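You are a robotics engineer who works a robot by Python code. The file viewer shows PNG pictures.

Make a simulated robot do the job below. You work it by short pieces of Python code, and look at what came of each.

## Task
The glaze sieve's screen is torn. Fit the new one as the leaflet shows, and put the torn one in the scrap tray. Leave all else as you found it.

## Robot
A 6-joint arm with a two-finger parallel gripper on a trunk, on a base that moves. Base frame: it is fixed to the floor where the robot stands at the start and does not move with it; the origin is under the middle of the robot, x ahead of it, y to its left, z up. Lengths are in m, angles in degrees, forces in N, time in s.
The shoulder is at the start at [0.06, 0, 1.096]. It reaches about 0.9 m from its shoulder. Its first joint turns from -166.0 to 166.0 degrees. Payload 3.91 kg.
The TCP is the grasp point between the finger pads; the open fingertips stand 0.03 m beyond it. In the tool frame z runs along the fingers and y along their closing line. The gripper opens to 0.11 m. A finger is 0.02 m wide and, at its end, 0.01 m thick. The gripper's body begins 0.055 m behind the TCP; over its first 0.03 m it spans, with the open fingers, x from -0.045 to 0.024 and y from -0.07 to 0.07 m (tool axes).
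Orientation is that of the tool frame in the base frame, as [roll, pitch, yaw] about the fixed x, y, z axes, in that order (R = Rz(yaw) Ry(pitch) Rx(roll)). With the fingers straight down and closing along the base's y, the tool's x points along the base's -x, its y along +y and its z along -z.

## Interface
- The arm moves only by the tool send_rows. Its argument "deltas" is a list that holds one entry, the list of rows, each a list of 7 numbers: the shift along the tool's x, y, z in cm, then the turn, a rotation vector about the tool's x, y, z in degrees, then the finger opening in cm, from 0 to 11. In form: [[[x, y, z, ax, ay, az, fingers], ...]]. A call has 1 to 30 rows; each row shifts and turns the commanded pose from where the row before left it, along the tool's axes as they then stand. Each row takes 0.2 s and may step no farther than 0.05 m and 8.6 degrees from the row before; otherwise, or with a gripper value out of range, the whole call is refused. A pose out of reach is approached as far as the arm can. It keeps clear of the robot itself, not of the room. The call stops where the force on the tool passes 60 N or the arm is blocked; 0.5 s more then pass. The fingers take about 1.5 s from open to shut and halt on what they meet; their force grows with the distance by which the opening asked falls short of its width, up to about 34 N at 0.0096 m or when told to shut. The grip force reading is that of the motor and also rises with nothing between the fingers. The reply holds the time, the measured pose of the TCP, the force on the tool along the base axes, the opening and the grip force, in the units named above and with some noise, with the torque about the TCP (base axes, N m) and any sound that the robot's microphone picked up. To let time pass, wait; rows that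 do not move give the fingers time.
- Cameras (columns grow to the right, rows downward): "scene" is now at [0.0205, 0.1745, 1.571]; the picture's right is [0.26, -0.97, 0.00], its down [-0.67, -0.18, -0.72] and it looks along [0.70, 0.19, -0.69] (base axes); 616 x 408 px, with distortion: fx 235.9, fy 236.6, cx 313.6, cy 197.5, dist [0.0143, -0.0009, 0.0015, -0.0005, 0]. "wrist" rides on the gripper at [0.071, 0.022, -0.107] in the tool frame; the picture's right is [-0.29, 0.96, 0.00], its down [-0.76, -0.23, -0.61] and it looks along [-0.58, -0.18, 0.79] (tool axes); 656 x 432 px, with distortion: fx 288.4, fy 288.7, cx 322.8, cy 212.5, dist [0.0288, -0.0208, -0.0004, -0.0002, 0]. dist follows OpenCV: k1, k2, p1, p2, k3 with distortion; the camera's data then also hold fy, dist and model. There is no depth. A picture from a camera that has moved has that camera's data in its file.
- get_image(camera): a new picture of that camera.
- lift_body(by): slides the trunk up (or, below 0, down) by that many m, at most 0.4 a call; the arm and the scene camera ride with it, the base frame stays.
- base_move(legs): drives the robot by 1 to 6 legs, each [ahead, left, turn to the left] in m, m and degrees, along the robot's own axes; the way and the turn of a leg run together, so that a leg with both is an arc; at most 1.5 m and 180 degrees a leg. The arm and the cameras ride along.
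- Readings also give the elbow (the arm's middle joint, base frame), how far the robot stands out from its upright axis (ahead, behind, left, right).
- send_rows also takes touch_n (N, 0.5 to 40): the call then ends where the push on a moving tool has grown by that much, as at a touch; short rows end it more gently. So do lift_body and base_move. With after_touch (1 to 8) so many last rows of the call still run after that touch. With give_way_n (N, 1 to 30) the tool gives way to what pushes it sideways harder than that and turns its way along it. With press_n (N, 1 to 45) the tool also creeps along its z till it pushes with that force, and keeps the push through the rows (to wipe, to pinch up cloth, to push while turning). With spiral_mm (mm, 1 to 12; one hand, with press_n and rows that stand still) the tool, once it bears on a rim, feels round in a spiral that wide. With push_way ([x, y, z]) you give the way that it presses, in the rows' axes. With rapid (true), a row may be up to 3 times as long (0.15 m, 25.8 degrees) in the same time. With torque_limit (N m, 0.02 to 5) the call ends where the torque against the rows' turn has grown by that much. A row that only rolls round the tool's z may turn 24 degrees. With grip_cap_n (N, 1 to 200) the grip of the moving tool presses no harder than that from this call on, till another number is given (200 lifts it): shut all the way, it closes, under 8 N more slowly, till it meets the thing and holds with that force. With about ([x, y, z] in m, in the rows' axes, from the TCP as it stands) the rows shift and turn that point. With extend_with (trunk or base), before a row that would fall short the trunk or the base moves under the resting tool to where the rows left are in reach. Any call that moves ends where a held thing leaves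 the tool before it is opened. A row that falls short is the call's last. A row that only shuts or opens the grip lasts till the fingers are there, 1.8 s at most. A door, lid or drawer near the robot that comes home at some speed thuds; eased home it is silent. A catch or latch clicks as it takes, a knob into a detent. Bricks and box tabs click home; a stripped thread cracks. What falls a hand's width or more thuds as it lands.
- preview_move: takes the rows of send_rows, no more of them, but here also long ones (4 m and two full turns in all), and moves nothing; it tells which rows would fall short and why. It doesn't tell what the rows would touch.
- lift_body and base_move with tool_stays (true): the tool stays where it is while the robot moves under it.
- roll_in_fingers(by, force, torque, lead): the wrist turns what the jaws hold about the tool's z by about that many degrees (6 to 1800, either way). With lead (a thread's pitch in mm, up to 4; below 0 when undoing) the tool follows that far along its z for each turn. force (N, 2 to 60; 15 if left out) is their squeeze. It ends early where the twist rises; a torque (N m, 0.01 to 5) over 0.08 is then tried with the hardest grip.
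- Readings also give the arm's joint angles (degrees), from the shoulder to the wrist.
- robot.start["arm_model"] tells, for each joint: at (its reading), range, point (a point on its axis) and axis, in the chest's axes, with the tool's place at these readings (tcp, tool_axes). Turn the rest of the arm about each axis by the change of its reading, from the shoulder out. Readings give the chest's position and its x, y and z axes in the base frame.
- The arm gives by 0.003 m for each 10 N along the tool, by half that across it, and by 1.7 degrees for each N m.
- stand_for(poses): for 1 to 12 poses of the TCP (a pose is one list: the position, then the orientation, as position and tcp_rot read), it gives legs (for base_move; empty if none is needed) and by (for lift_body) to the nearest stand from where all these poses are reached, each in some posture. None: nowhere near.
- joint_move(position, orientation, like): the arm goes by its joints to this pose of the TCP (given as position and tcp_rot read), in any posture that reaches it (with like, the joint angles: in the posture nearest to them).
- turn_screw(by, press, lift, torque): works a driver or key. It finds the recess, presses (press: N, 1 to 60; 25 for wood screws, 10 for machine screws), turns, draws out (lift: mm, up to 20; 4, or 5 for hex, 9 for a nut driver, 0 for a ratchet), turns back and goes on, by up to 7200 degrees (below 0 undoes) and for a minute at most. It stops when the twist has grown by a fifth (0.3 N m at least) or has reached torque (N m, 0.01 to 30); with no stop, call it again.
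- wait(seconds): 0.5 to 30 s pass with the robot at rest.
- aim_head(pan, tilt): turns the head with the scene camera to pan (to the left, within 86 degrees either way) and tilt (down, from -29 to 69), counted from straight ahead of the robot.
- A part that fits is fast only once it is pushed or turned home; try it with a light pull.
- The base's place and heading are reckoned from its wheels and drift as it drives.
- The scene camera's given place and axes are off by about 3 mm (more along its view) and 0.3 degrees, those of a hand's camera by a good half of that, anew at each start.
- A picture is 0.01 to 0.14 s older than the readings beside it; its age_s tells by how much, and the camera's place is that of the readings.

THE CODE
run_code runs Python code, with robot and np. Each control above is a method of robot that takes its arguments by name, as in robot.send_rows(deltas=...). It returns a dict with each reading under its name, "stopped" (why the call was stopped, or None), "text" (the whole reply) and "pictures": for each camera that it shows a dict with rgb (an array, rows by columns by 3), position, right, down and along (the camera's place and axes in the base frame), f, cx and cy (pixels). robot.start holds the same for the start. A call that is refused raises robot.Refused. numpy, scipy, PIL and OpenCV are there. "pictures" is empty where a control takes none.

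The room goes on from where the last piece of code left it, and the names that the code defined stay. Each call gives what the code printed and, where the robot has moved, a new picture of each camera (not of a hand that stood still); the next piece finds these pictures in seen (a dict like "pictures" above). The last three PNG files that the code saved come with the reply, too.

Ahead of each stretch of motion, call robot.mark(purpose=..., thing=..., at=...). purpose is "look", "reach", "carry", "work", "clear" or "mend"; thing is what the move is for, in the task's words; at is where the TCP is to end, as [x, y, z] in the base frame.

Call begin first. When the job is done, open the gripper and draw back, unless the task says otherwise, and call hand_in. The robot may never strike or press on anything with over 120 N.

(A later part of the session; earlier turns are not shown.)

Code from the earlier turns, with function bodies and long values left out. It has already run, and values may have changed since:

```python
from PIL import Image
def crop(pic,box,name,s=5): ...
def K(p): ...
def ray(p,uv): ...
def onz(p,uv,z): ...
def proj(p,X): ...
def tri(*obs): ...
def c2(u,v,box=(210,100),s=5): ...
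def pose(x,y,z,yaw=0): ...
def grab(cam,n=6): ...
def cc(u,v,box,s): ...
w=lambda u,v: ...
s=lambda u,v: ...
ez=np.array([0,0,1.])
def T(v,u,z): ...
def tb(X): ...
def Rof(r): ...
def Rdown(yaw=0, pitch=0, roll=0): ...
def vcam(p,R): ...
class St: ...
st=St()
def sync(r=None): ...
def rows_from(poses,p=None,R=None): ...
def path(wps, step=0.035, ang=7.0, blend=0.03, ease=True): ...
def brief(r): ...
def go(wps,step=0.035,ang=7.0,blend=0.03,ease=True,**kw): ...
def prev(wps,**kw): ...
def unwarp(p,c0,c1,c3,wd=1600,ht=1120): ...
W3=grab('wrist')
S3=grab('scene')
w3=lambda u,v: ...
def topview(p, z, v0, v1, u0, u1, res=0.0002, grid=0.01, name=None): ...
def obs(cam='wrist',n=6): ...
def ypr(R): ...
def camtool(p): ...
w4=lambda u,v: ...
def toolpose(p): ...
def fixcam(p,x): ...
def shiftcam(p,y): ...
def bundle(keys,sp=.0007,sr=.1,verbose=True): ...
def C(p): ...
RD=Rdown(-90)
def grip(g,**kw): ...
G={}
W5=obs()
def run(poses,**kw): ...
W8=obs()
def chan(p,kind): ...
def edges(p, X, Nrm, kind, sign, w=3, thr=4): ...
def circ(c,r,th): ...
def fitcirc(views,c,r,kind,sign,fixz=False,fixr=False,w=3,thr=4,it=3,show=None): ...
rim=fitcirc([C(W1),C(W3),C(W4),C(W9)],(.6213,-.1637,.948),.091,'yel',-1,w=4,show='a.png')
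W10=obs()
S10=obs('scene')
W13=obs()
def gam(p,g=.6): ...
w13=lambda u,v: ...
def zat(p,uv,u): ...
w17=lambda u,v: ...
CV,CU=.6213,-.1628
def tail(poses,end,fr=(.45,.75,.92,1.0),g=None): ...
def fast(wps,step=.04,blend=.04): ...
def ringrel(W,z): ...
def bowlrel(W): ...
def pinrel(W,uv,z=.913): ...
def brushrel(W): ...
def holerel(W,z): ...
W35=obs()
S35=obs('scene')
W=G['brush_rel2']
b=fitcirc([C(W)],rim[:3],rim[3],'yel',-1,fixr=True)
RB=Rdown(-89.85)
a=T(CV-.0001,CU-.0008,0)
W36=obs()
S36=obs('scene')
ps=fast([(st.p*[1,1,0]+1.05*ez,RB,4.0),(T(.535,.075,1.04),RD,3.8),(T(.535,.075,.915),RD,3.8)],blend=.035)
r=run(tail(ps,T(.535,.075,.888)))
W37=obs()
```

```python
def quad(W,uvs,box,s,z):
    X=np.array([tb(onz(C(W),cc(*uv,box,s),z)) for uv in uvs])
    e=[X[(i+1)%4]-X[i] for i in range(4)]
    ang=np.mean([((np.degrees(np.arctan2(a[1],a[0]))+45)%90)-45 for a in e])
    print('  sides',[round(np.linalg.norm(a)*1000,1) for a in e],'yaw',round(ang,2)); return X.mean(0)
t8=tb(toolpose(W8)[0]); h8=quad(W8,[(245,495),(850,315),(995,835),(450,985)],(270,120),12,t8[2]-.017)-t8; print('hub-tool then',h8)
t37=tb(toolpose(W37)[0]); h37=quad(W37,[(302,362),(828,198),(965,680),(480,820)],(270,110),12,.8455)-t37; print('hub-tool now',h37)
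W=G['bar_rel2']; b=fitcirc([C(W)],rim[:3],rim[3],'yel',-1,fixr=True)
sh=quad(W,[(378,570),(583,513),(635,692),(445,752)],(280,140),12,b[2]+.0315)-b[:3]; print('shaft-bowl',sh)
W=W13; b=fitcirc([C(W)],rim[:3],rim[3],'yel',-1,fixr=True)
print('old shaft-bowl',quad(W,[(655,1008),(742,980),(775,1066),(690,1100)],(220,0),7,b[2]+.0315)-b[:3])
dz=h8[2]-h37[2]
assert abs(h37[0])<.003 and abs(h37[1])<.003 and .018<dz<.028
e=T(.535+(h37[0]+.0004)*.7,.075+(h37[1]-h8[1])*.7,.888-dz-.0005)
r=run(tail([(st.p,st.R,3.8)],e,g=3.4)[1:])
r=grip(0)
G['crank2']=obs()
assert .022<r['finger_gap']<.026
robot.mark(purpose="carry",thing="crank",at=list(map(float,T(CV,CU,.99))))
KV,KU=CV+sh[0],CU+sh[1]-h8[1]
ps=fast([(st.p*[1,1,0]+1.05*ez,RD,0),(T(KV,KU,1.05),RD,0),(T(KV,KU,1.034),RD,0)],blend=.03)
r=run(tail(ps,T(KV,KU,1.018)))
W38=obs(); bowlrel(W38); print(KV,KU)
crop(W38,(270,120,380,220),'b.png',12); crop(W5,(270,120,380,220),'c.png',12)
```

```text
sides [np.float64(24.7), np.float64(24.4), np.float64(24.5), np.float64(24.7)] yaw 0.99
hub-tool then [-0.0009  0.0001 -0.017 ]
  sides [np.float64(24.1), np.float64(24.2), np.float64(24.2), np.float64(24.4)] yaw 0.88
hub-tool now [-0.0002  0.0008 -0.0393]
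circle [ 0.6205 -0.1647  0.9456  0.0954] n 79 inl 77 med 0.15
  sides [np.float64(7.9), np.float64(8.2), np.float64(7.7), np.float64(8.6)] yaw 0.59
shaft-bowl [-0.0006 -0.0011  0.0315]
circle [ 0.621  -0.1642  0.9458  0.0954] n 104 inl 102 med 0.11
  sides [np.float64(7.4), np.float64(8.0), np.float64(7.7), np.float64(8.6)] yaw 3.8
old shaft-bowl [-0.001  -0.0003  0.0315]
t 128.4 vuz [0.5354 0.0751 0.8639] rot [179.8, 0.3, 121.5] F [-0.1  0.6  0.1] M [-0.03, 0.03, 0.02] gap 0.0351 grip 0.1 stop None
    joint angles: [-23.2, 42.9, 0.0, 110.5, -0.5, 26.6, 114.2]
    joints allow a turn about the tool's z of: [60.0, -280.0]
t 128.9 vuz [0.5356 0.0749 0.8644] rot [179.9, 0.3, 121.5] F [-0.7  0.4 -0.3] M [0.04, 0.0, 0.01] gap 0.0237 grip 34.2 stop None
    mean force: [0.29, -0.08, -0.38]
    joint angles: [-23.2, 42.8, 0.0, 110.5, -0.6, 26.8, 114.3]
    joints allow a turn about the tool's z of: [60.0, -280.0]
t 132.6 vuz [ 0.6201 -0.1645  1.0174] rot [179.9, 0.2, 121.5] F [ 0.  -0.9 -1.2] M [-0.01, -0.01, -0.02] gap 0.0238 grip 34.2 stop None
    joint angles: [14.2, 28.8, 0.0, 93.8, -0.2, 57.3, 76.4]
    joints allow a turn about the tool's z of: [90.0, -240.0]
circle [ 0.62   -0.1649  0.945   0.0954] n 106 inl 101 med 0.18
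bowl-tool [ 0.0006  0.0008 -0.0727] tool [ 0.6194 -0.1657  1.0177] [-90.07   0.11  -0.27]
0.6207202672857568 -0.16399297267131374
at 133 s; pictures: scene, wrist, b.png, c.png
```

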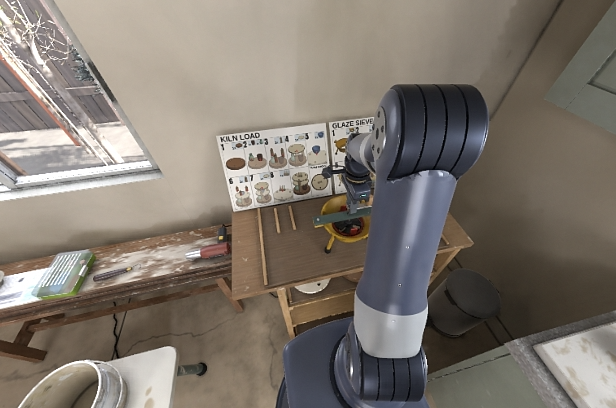

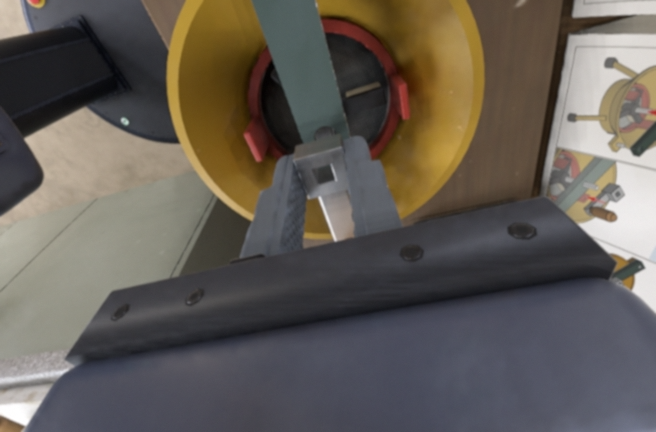

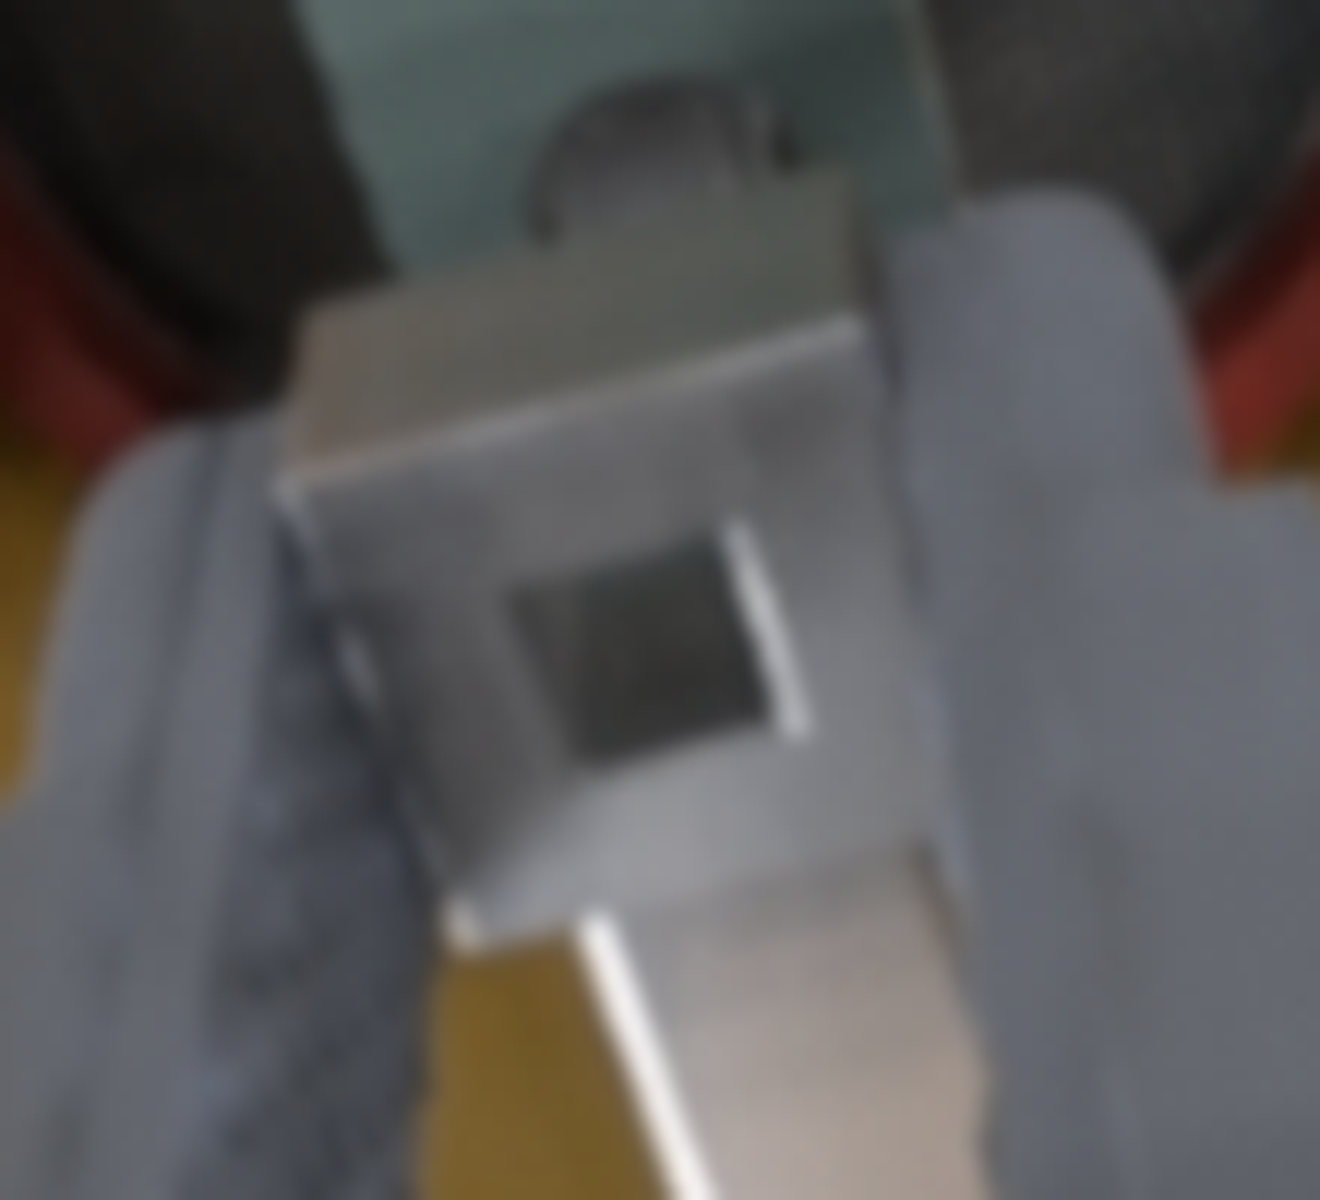

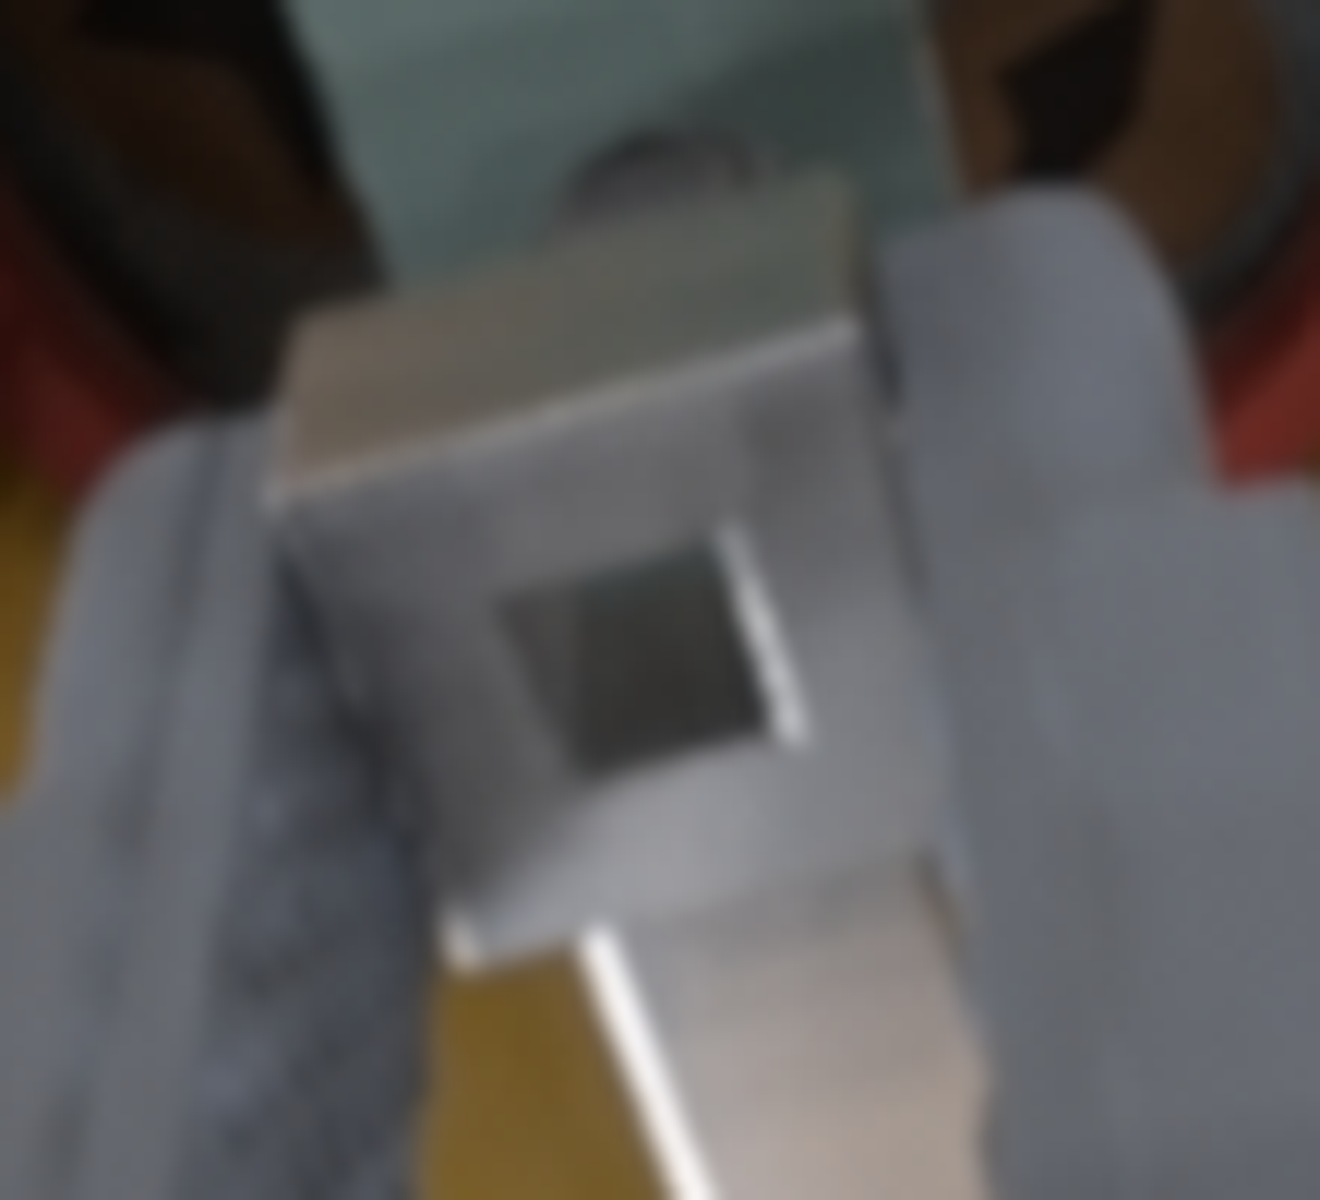

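```python
robot.mark(purpose="work",thing="crank",at=list(map(float,T(KV,KU,.991))))
a=T(KV+.0003,KU-.0002,0)
ps=[(a+z*ez,RD,0) for z in np.arange(1.016,.985,-.003)]
r=run(ps,touch_n=4)
W39=obs(); bowlrel(W39); bowlrel(G['crank']); print(tb(st.p))
Image.fromarray(np.hstack([np.array(Image.fromarray(p['rgb']).crop((270,110,380,230)).resize((770,840),Image.LANCZOS)) for p in [G['crank'],W39]])).save('b.png')
```

```text
t 135.3 vuz [ 0.6197 -0.1657  0.9914] rot [179.9, 0.2, 121.5] F [-0.9 -1.1 -1.8] M [0.04, -0.01, 0.0] gap 0.0238 grip 34.0 stop stopped in row 11: the force on the tool changed by as much as was asked; the commanded pose now lies on the row's line, as far along as the tool got
    joint angles: [14.2, 31.6, 0.0, 95.1, -0.2, 53.2, 76.4]
    joints allow a turn about the tool's z of: [90.0, -240.0]
    stopped in row 11: the force on the tool changed by as much as was asked; the commanded pose now lies on the row's line, as far along as the tool got
circle [ 0.6207 -0.1621  0.9445  0.0954] n 87 inl 84 med 0.15
bowl-tool [ 0.0002  0.0013 -0.046 ] tool [ 0.6205 -0.1634  0.9906] [-90.06   0.02  -0.09]
circle [ 0.6207 -0.1636  0.9459  0.0954] n 86 inl 84 med 0.15
bowl-tool [ 0.0008  0.001  -0.0443] tool [ 0.62   -0.1646  0.9902] [-89.77  -0.02   0.16]
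[ 0.621  -0.1642  0.991 ]
at 135 s; pictures: scene, wrist, b.png
```

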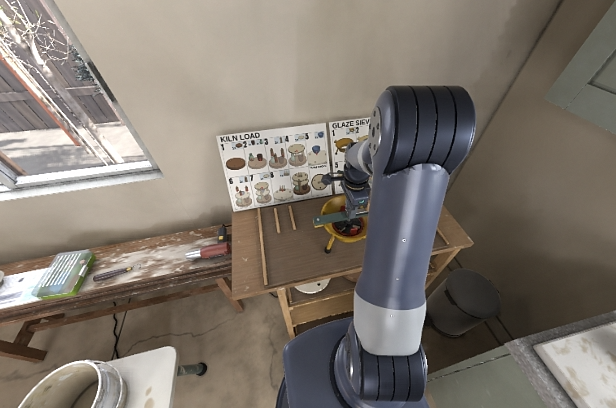

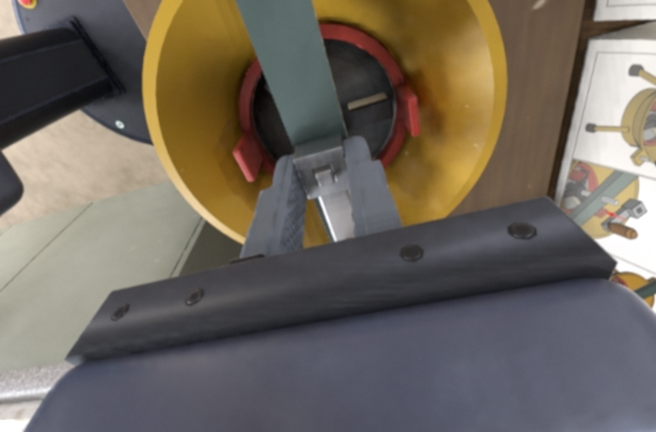

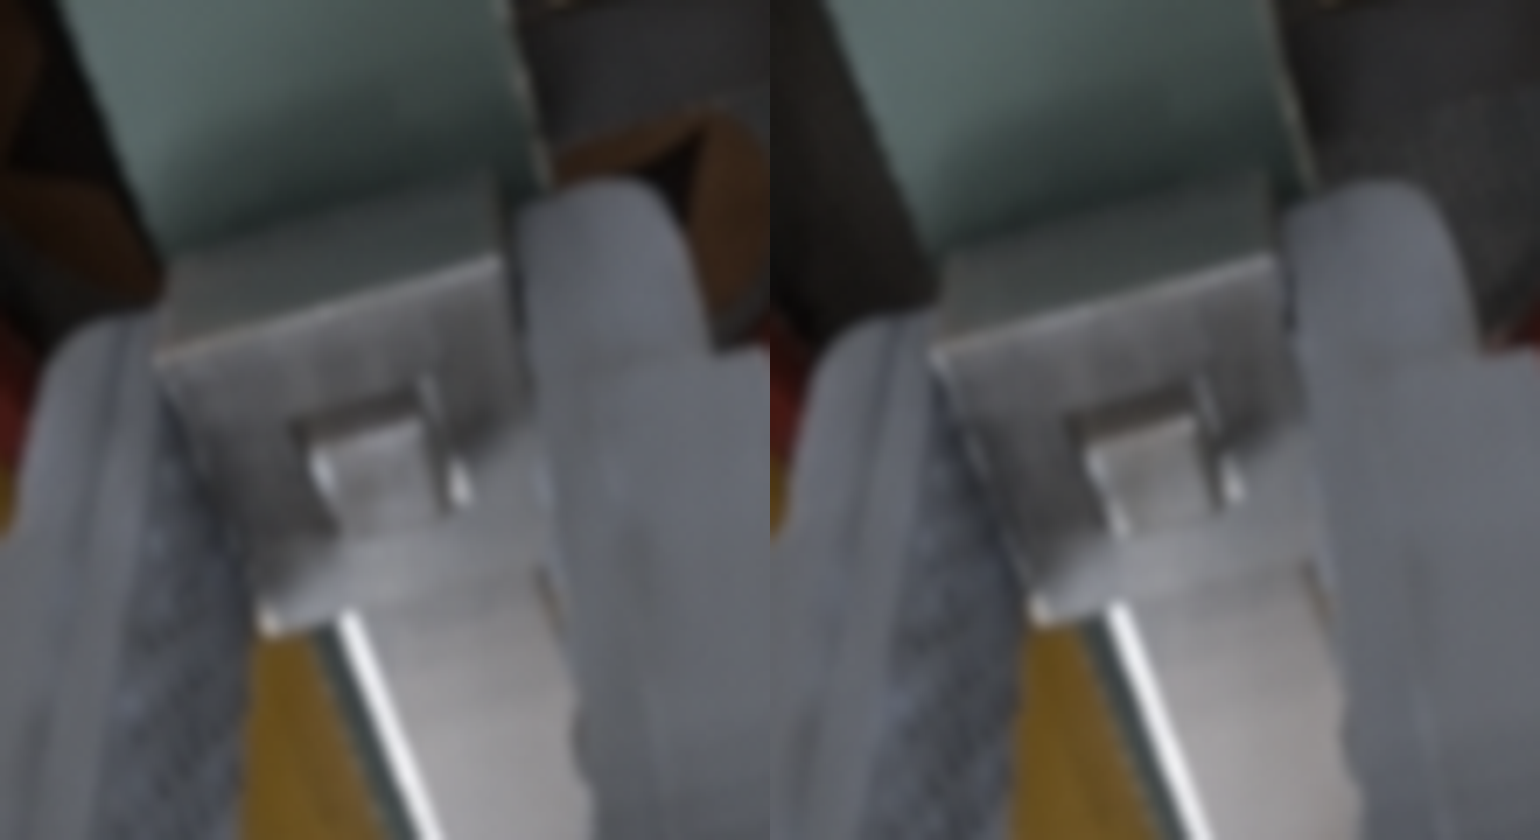

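```python
end=T(.60,-.175,1.15)
robot.mark(purpose="clear",thing="crank",at=list(map(float,end)))
r=grip(3.8)
r=go([(st.p*[1,1,0]+1.05*ez,RD,5.0),(end,RD,9.0)],step=.035,blend=.03)
WF=obs(); SF=obs('scene'); bowlrel(WF)
crop(WF,(220,0,520,220),'a.png',5)
Image.fromarray(np.hstack([np.array(Image.fromarray(gam(p,.8)['rgb']).crop((255,180,395,290)).resize((840,660),Image.LANCZOS)) for p in [S3,SF]])).save('b.png')
Image.fromarray(np.hstack([topview(C(p),.957,.50,.73,-.31,-.08,res=.0003,grid=.02) for p in [W3,WF]])).save('c.png')
```

```text
t 136.0 vuz [ 0.6198 -0.166   0.9916] rot [179.9, 0.2, 121.5] F [ 0.8 -0.1  0.2] M [-0.01, 0.02, -0.01] gap 0.0375 grip 0.1 stop None
    mean force: [-0.03, 0.09, -0.17]
    joint angles: [14.3, 31.6, 0.0, 95.0, -0.3, 53.3, 76.4]
    joints allow a turn about the tool's z of: [90.0, -240.0]
t 137.7 vuz [ 0.5981 -0.1775  1.151 ] rot [179.7, 0.3, 121.5] F [-0.1  1.4 -0.3] M [0.02, -0.02, 0.04] gap 0.09 grip 0.0 stop None
    joint angles: [16.7, 16.5, 0.0, 85.0, -0.2, 78.2, 73.8]
    joints allow a turn about the tool's z of: [90.0, -240.0]
circle [ 0.6208 -0.1623  0.945   0.0954] n 114 inl 105 med 0.1
bowl-tool [ 0.0223  0.0143 -0.207 ] tool [ 0.5985 -0.1765  1.152 ] [-90.01  -0.21  -0.19]
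at 138 s; pictures: scene, wrist, a.png, b.png, c.png
```

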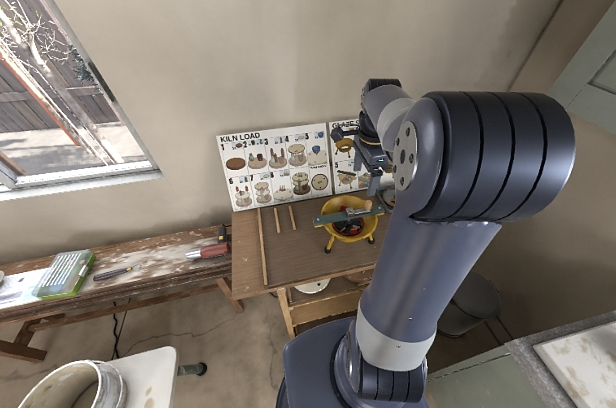

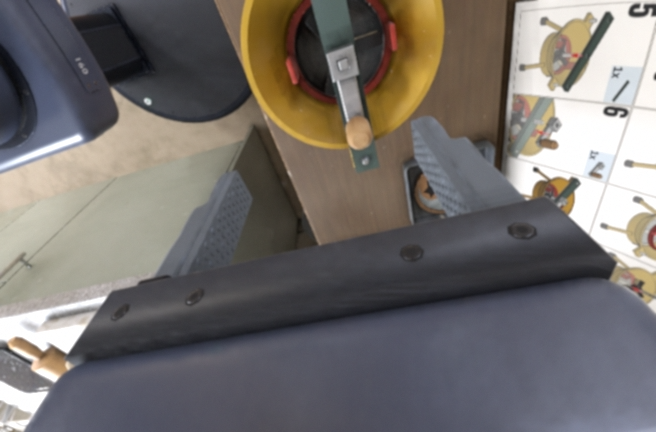

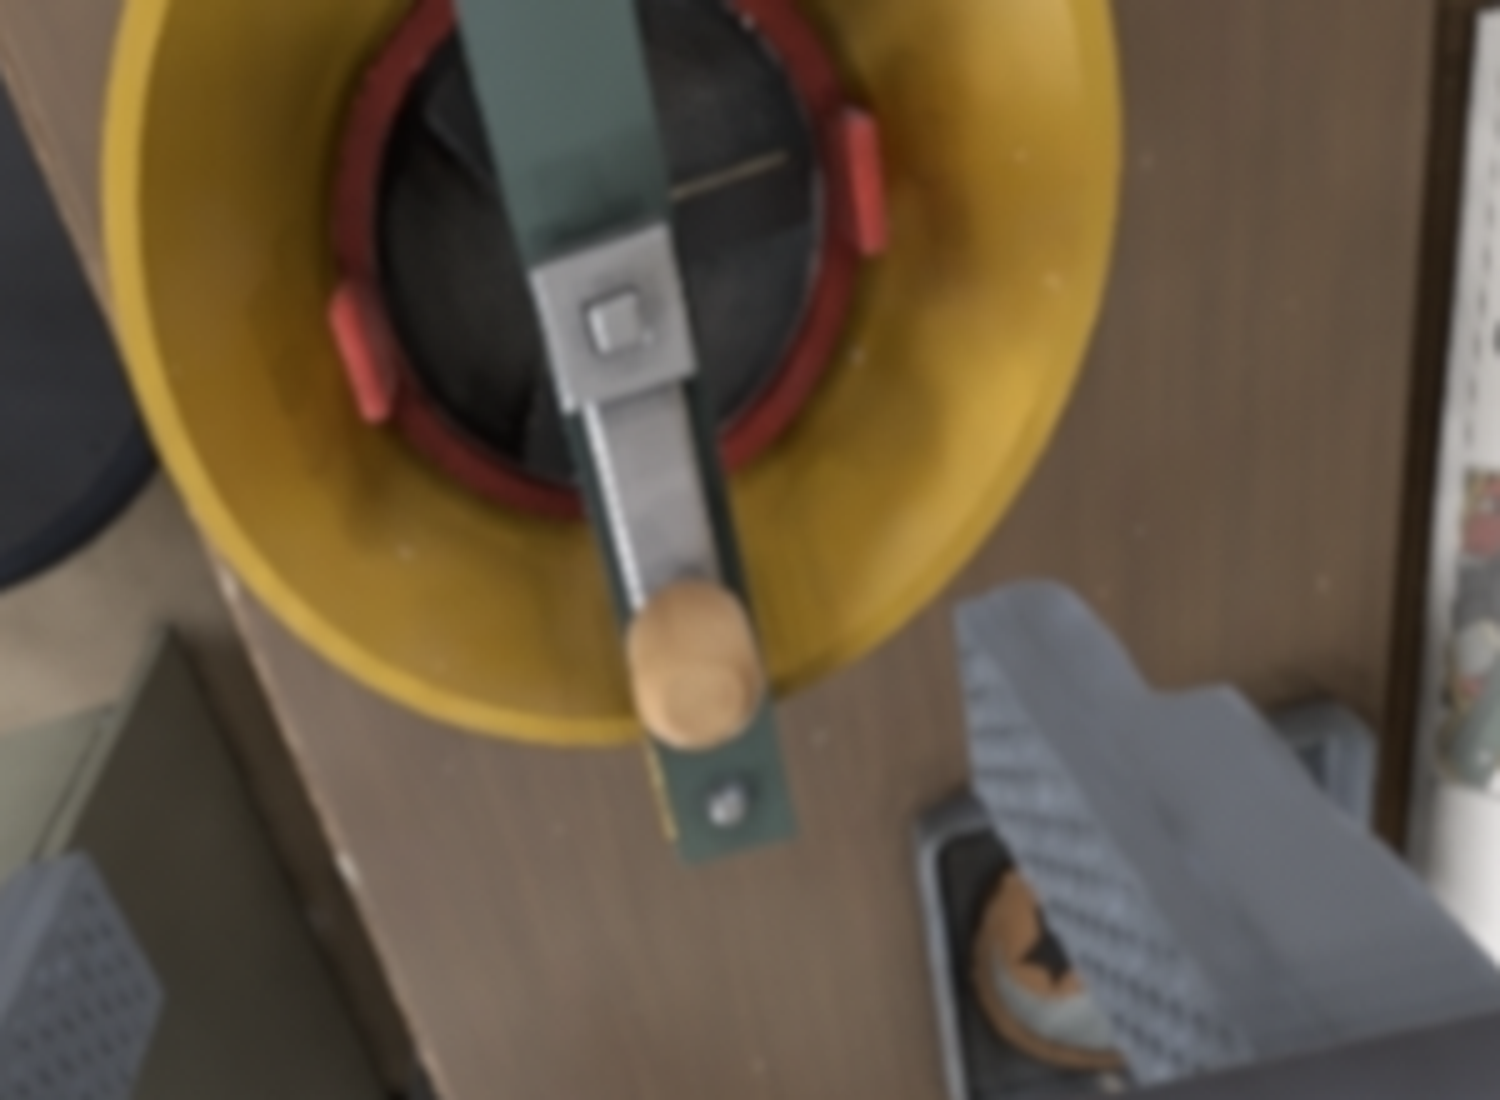

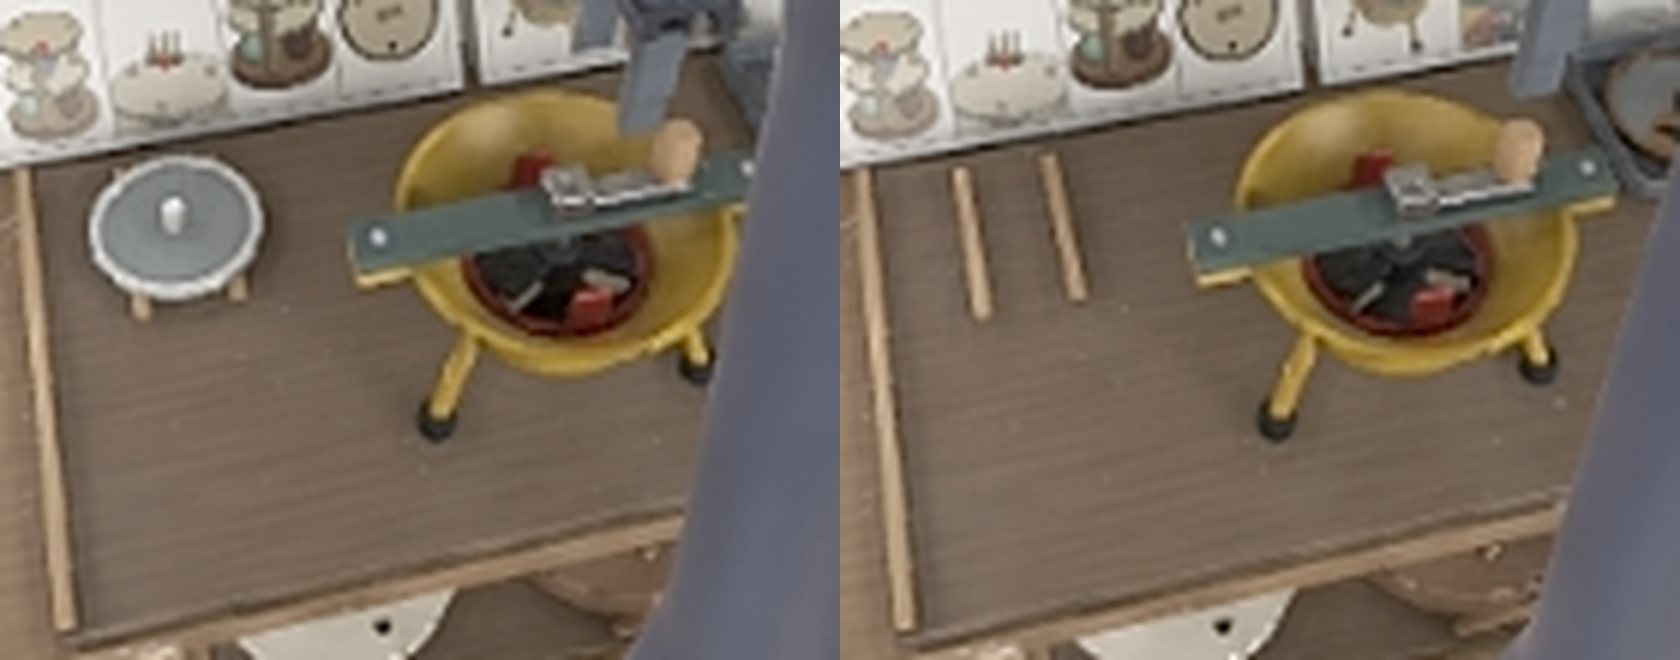

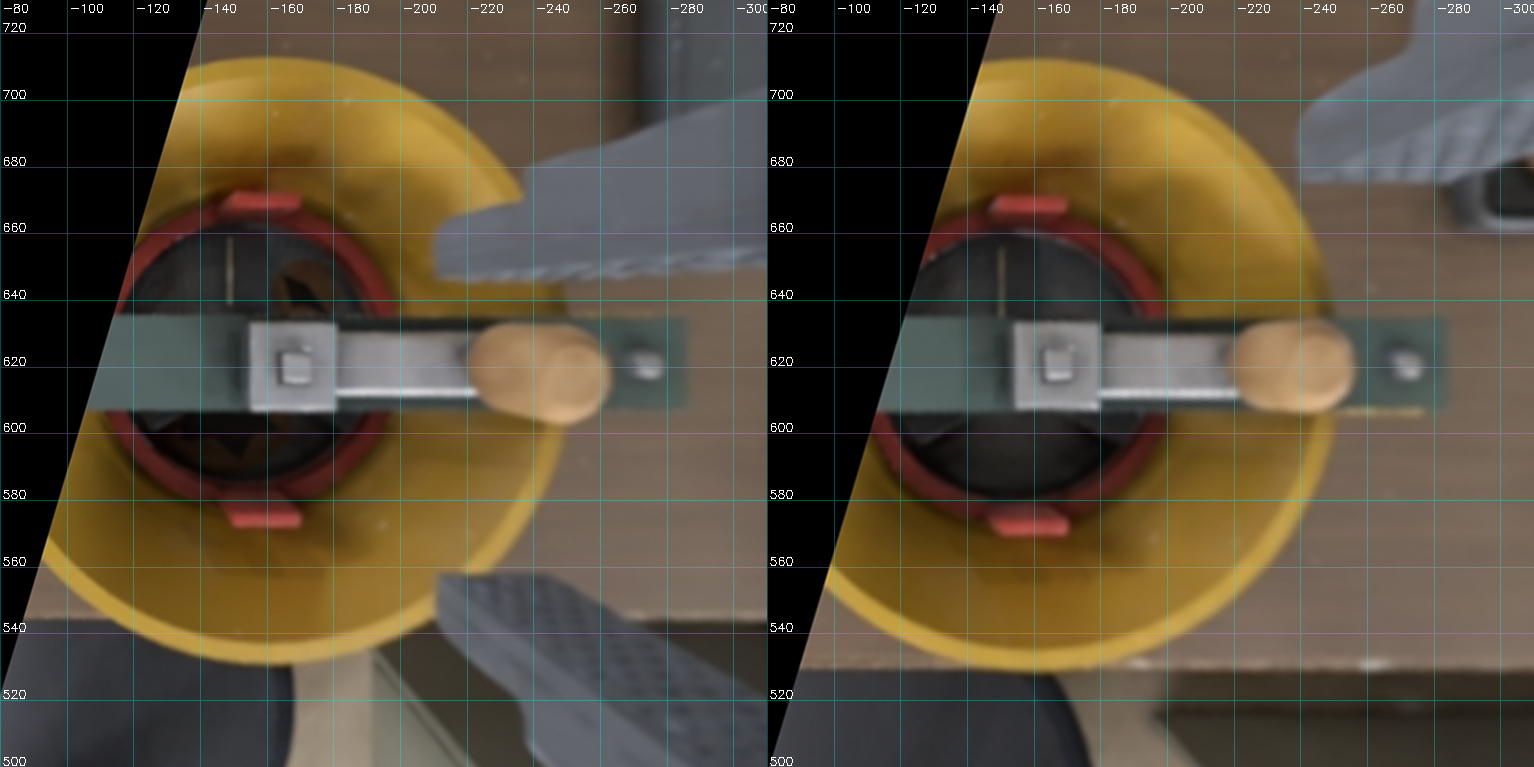

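Request:
hand_in()

```text
Handed in.
```

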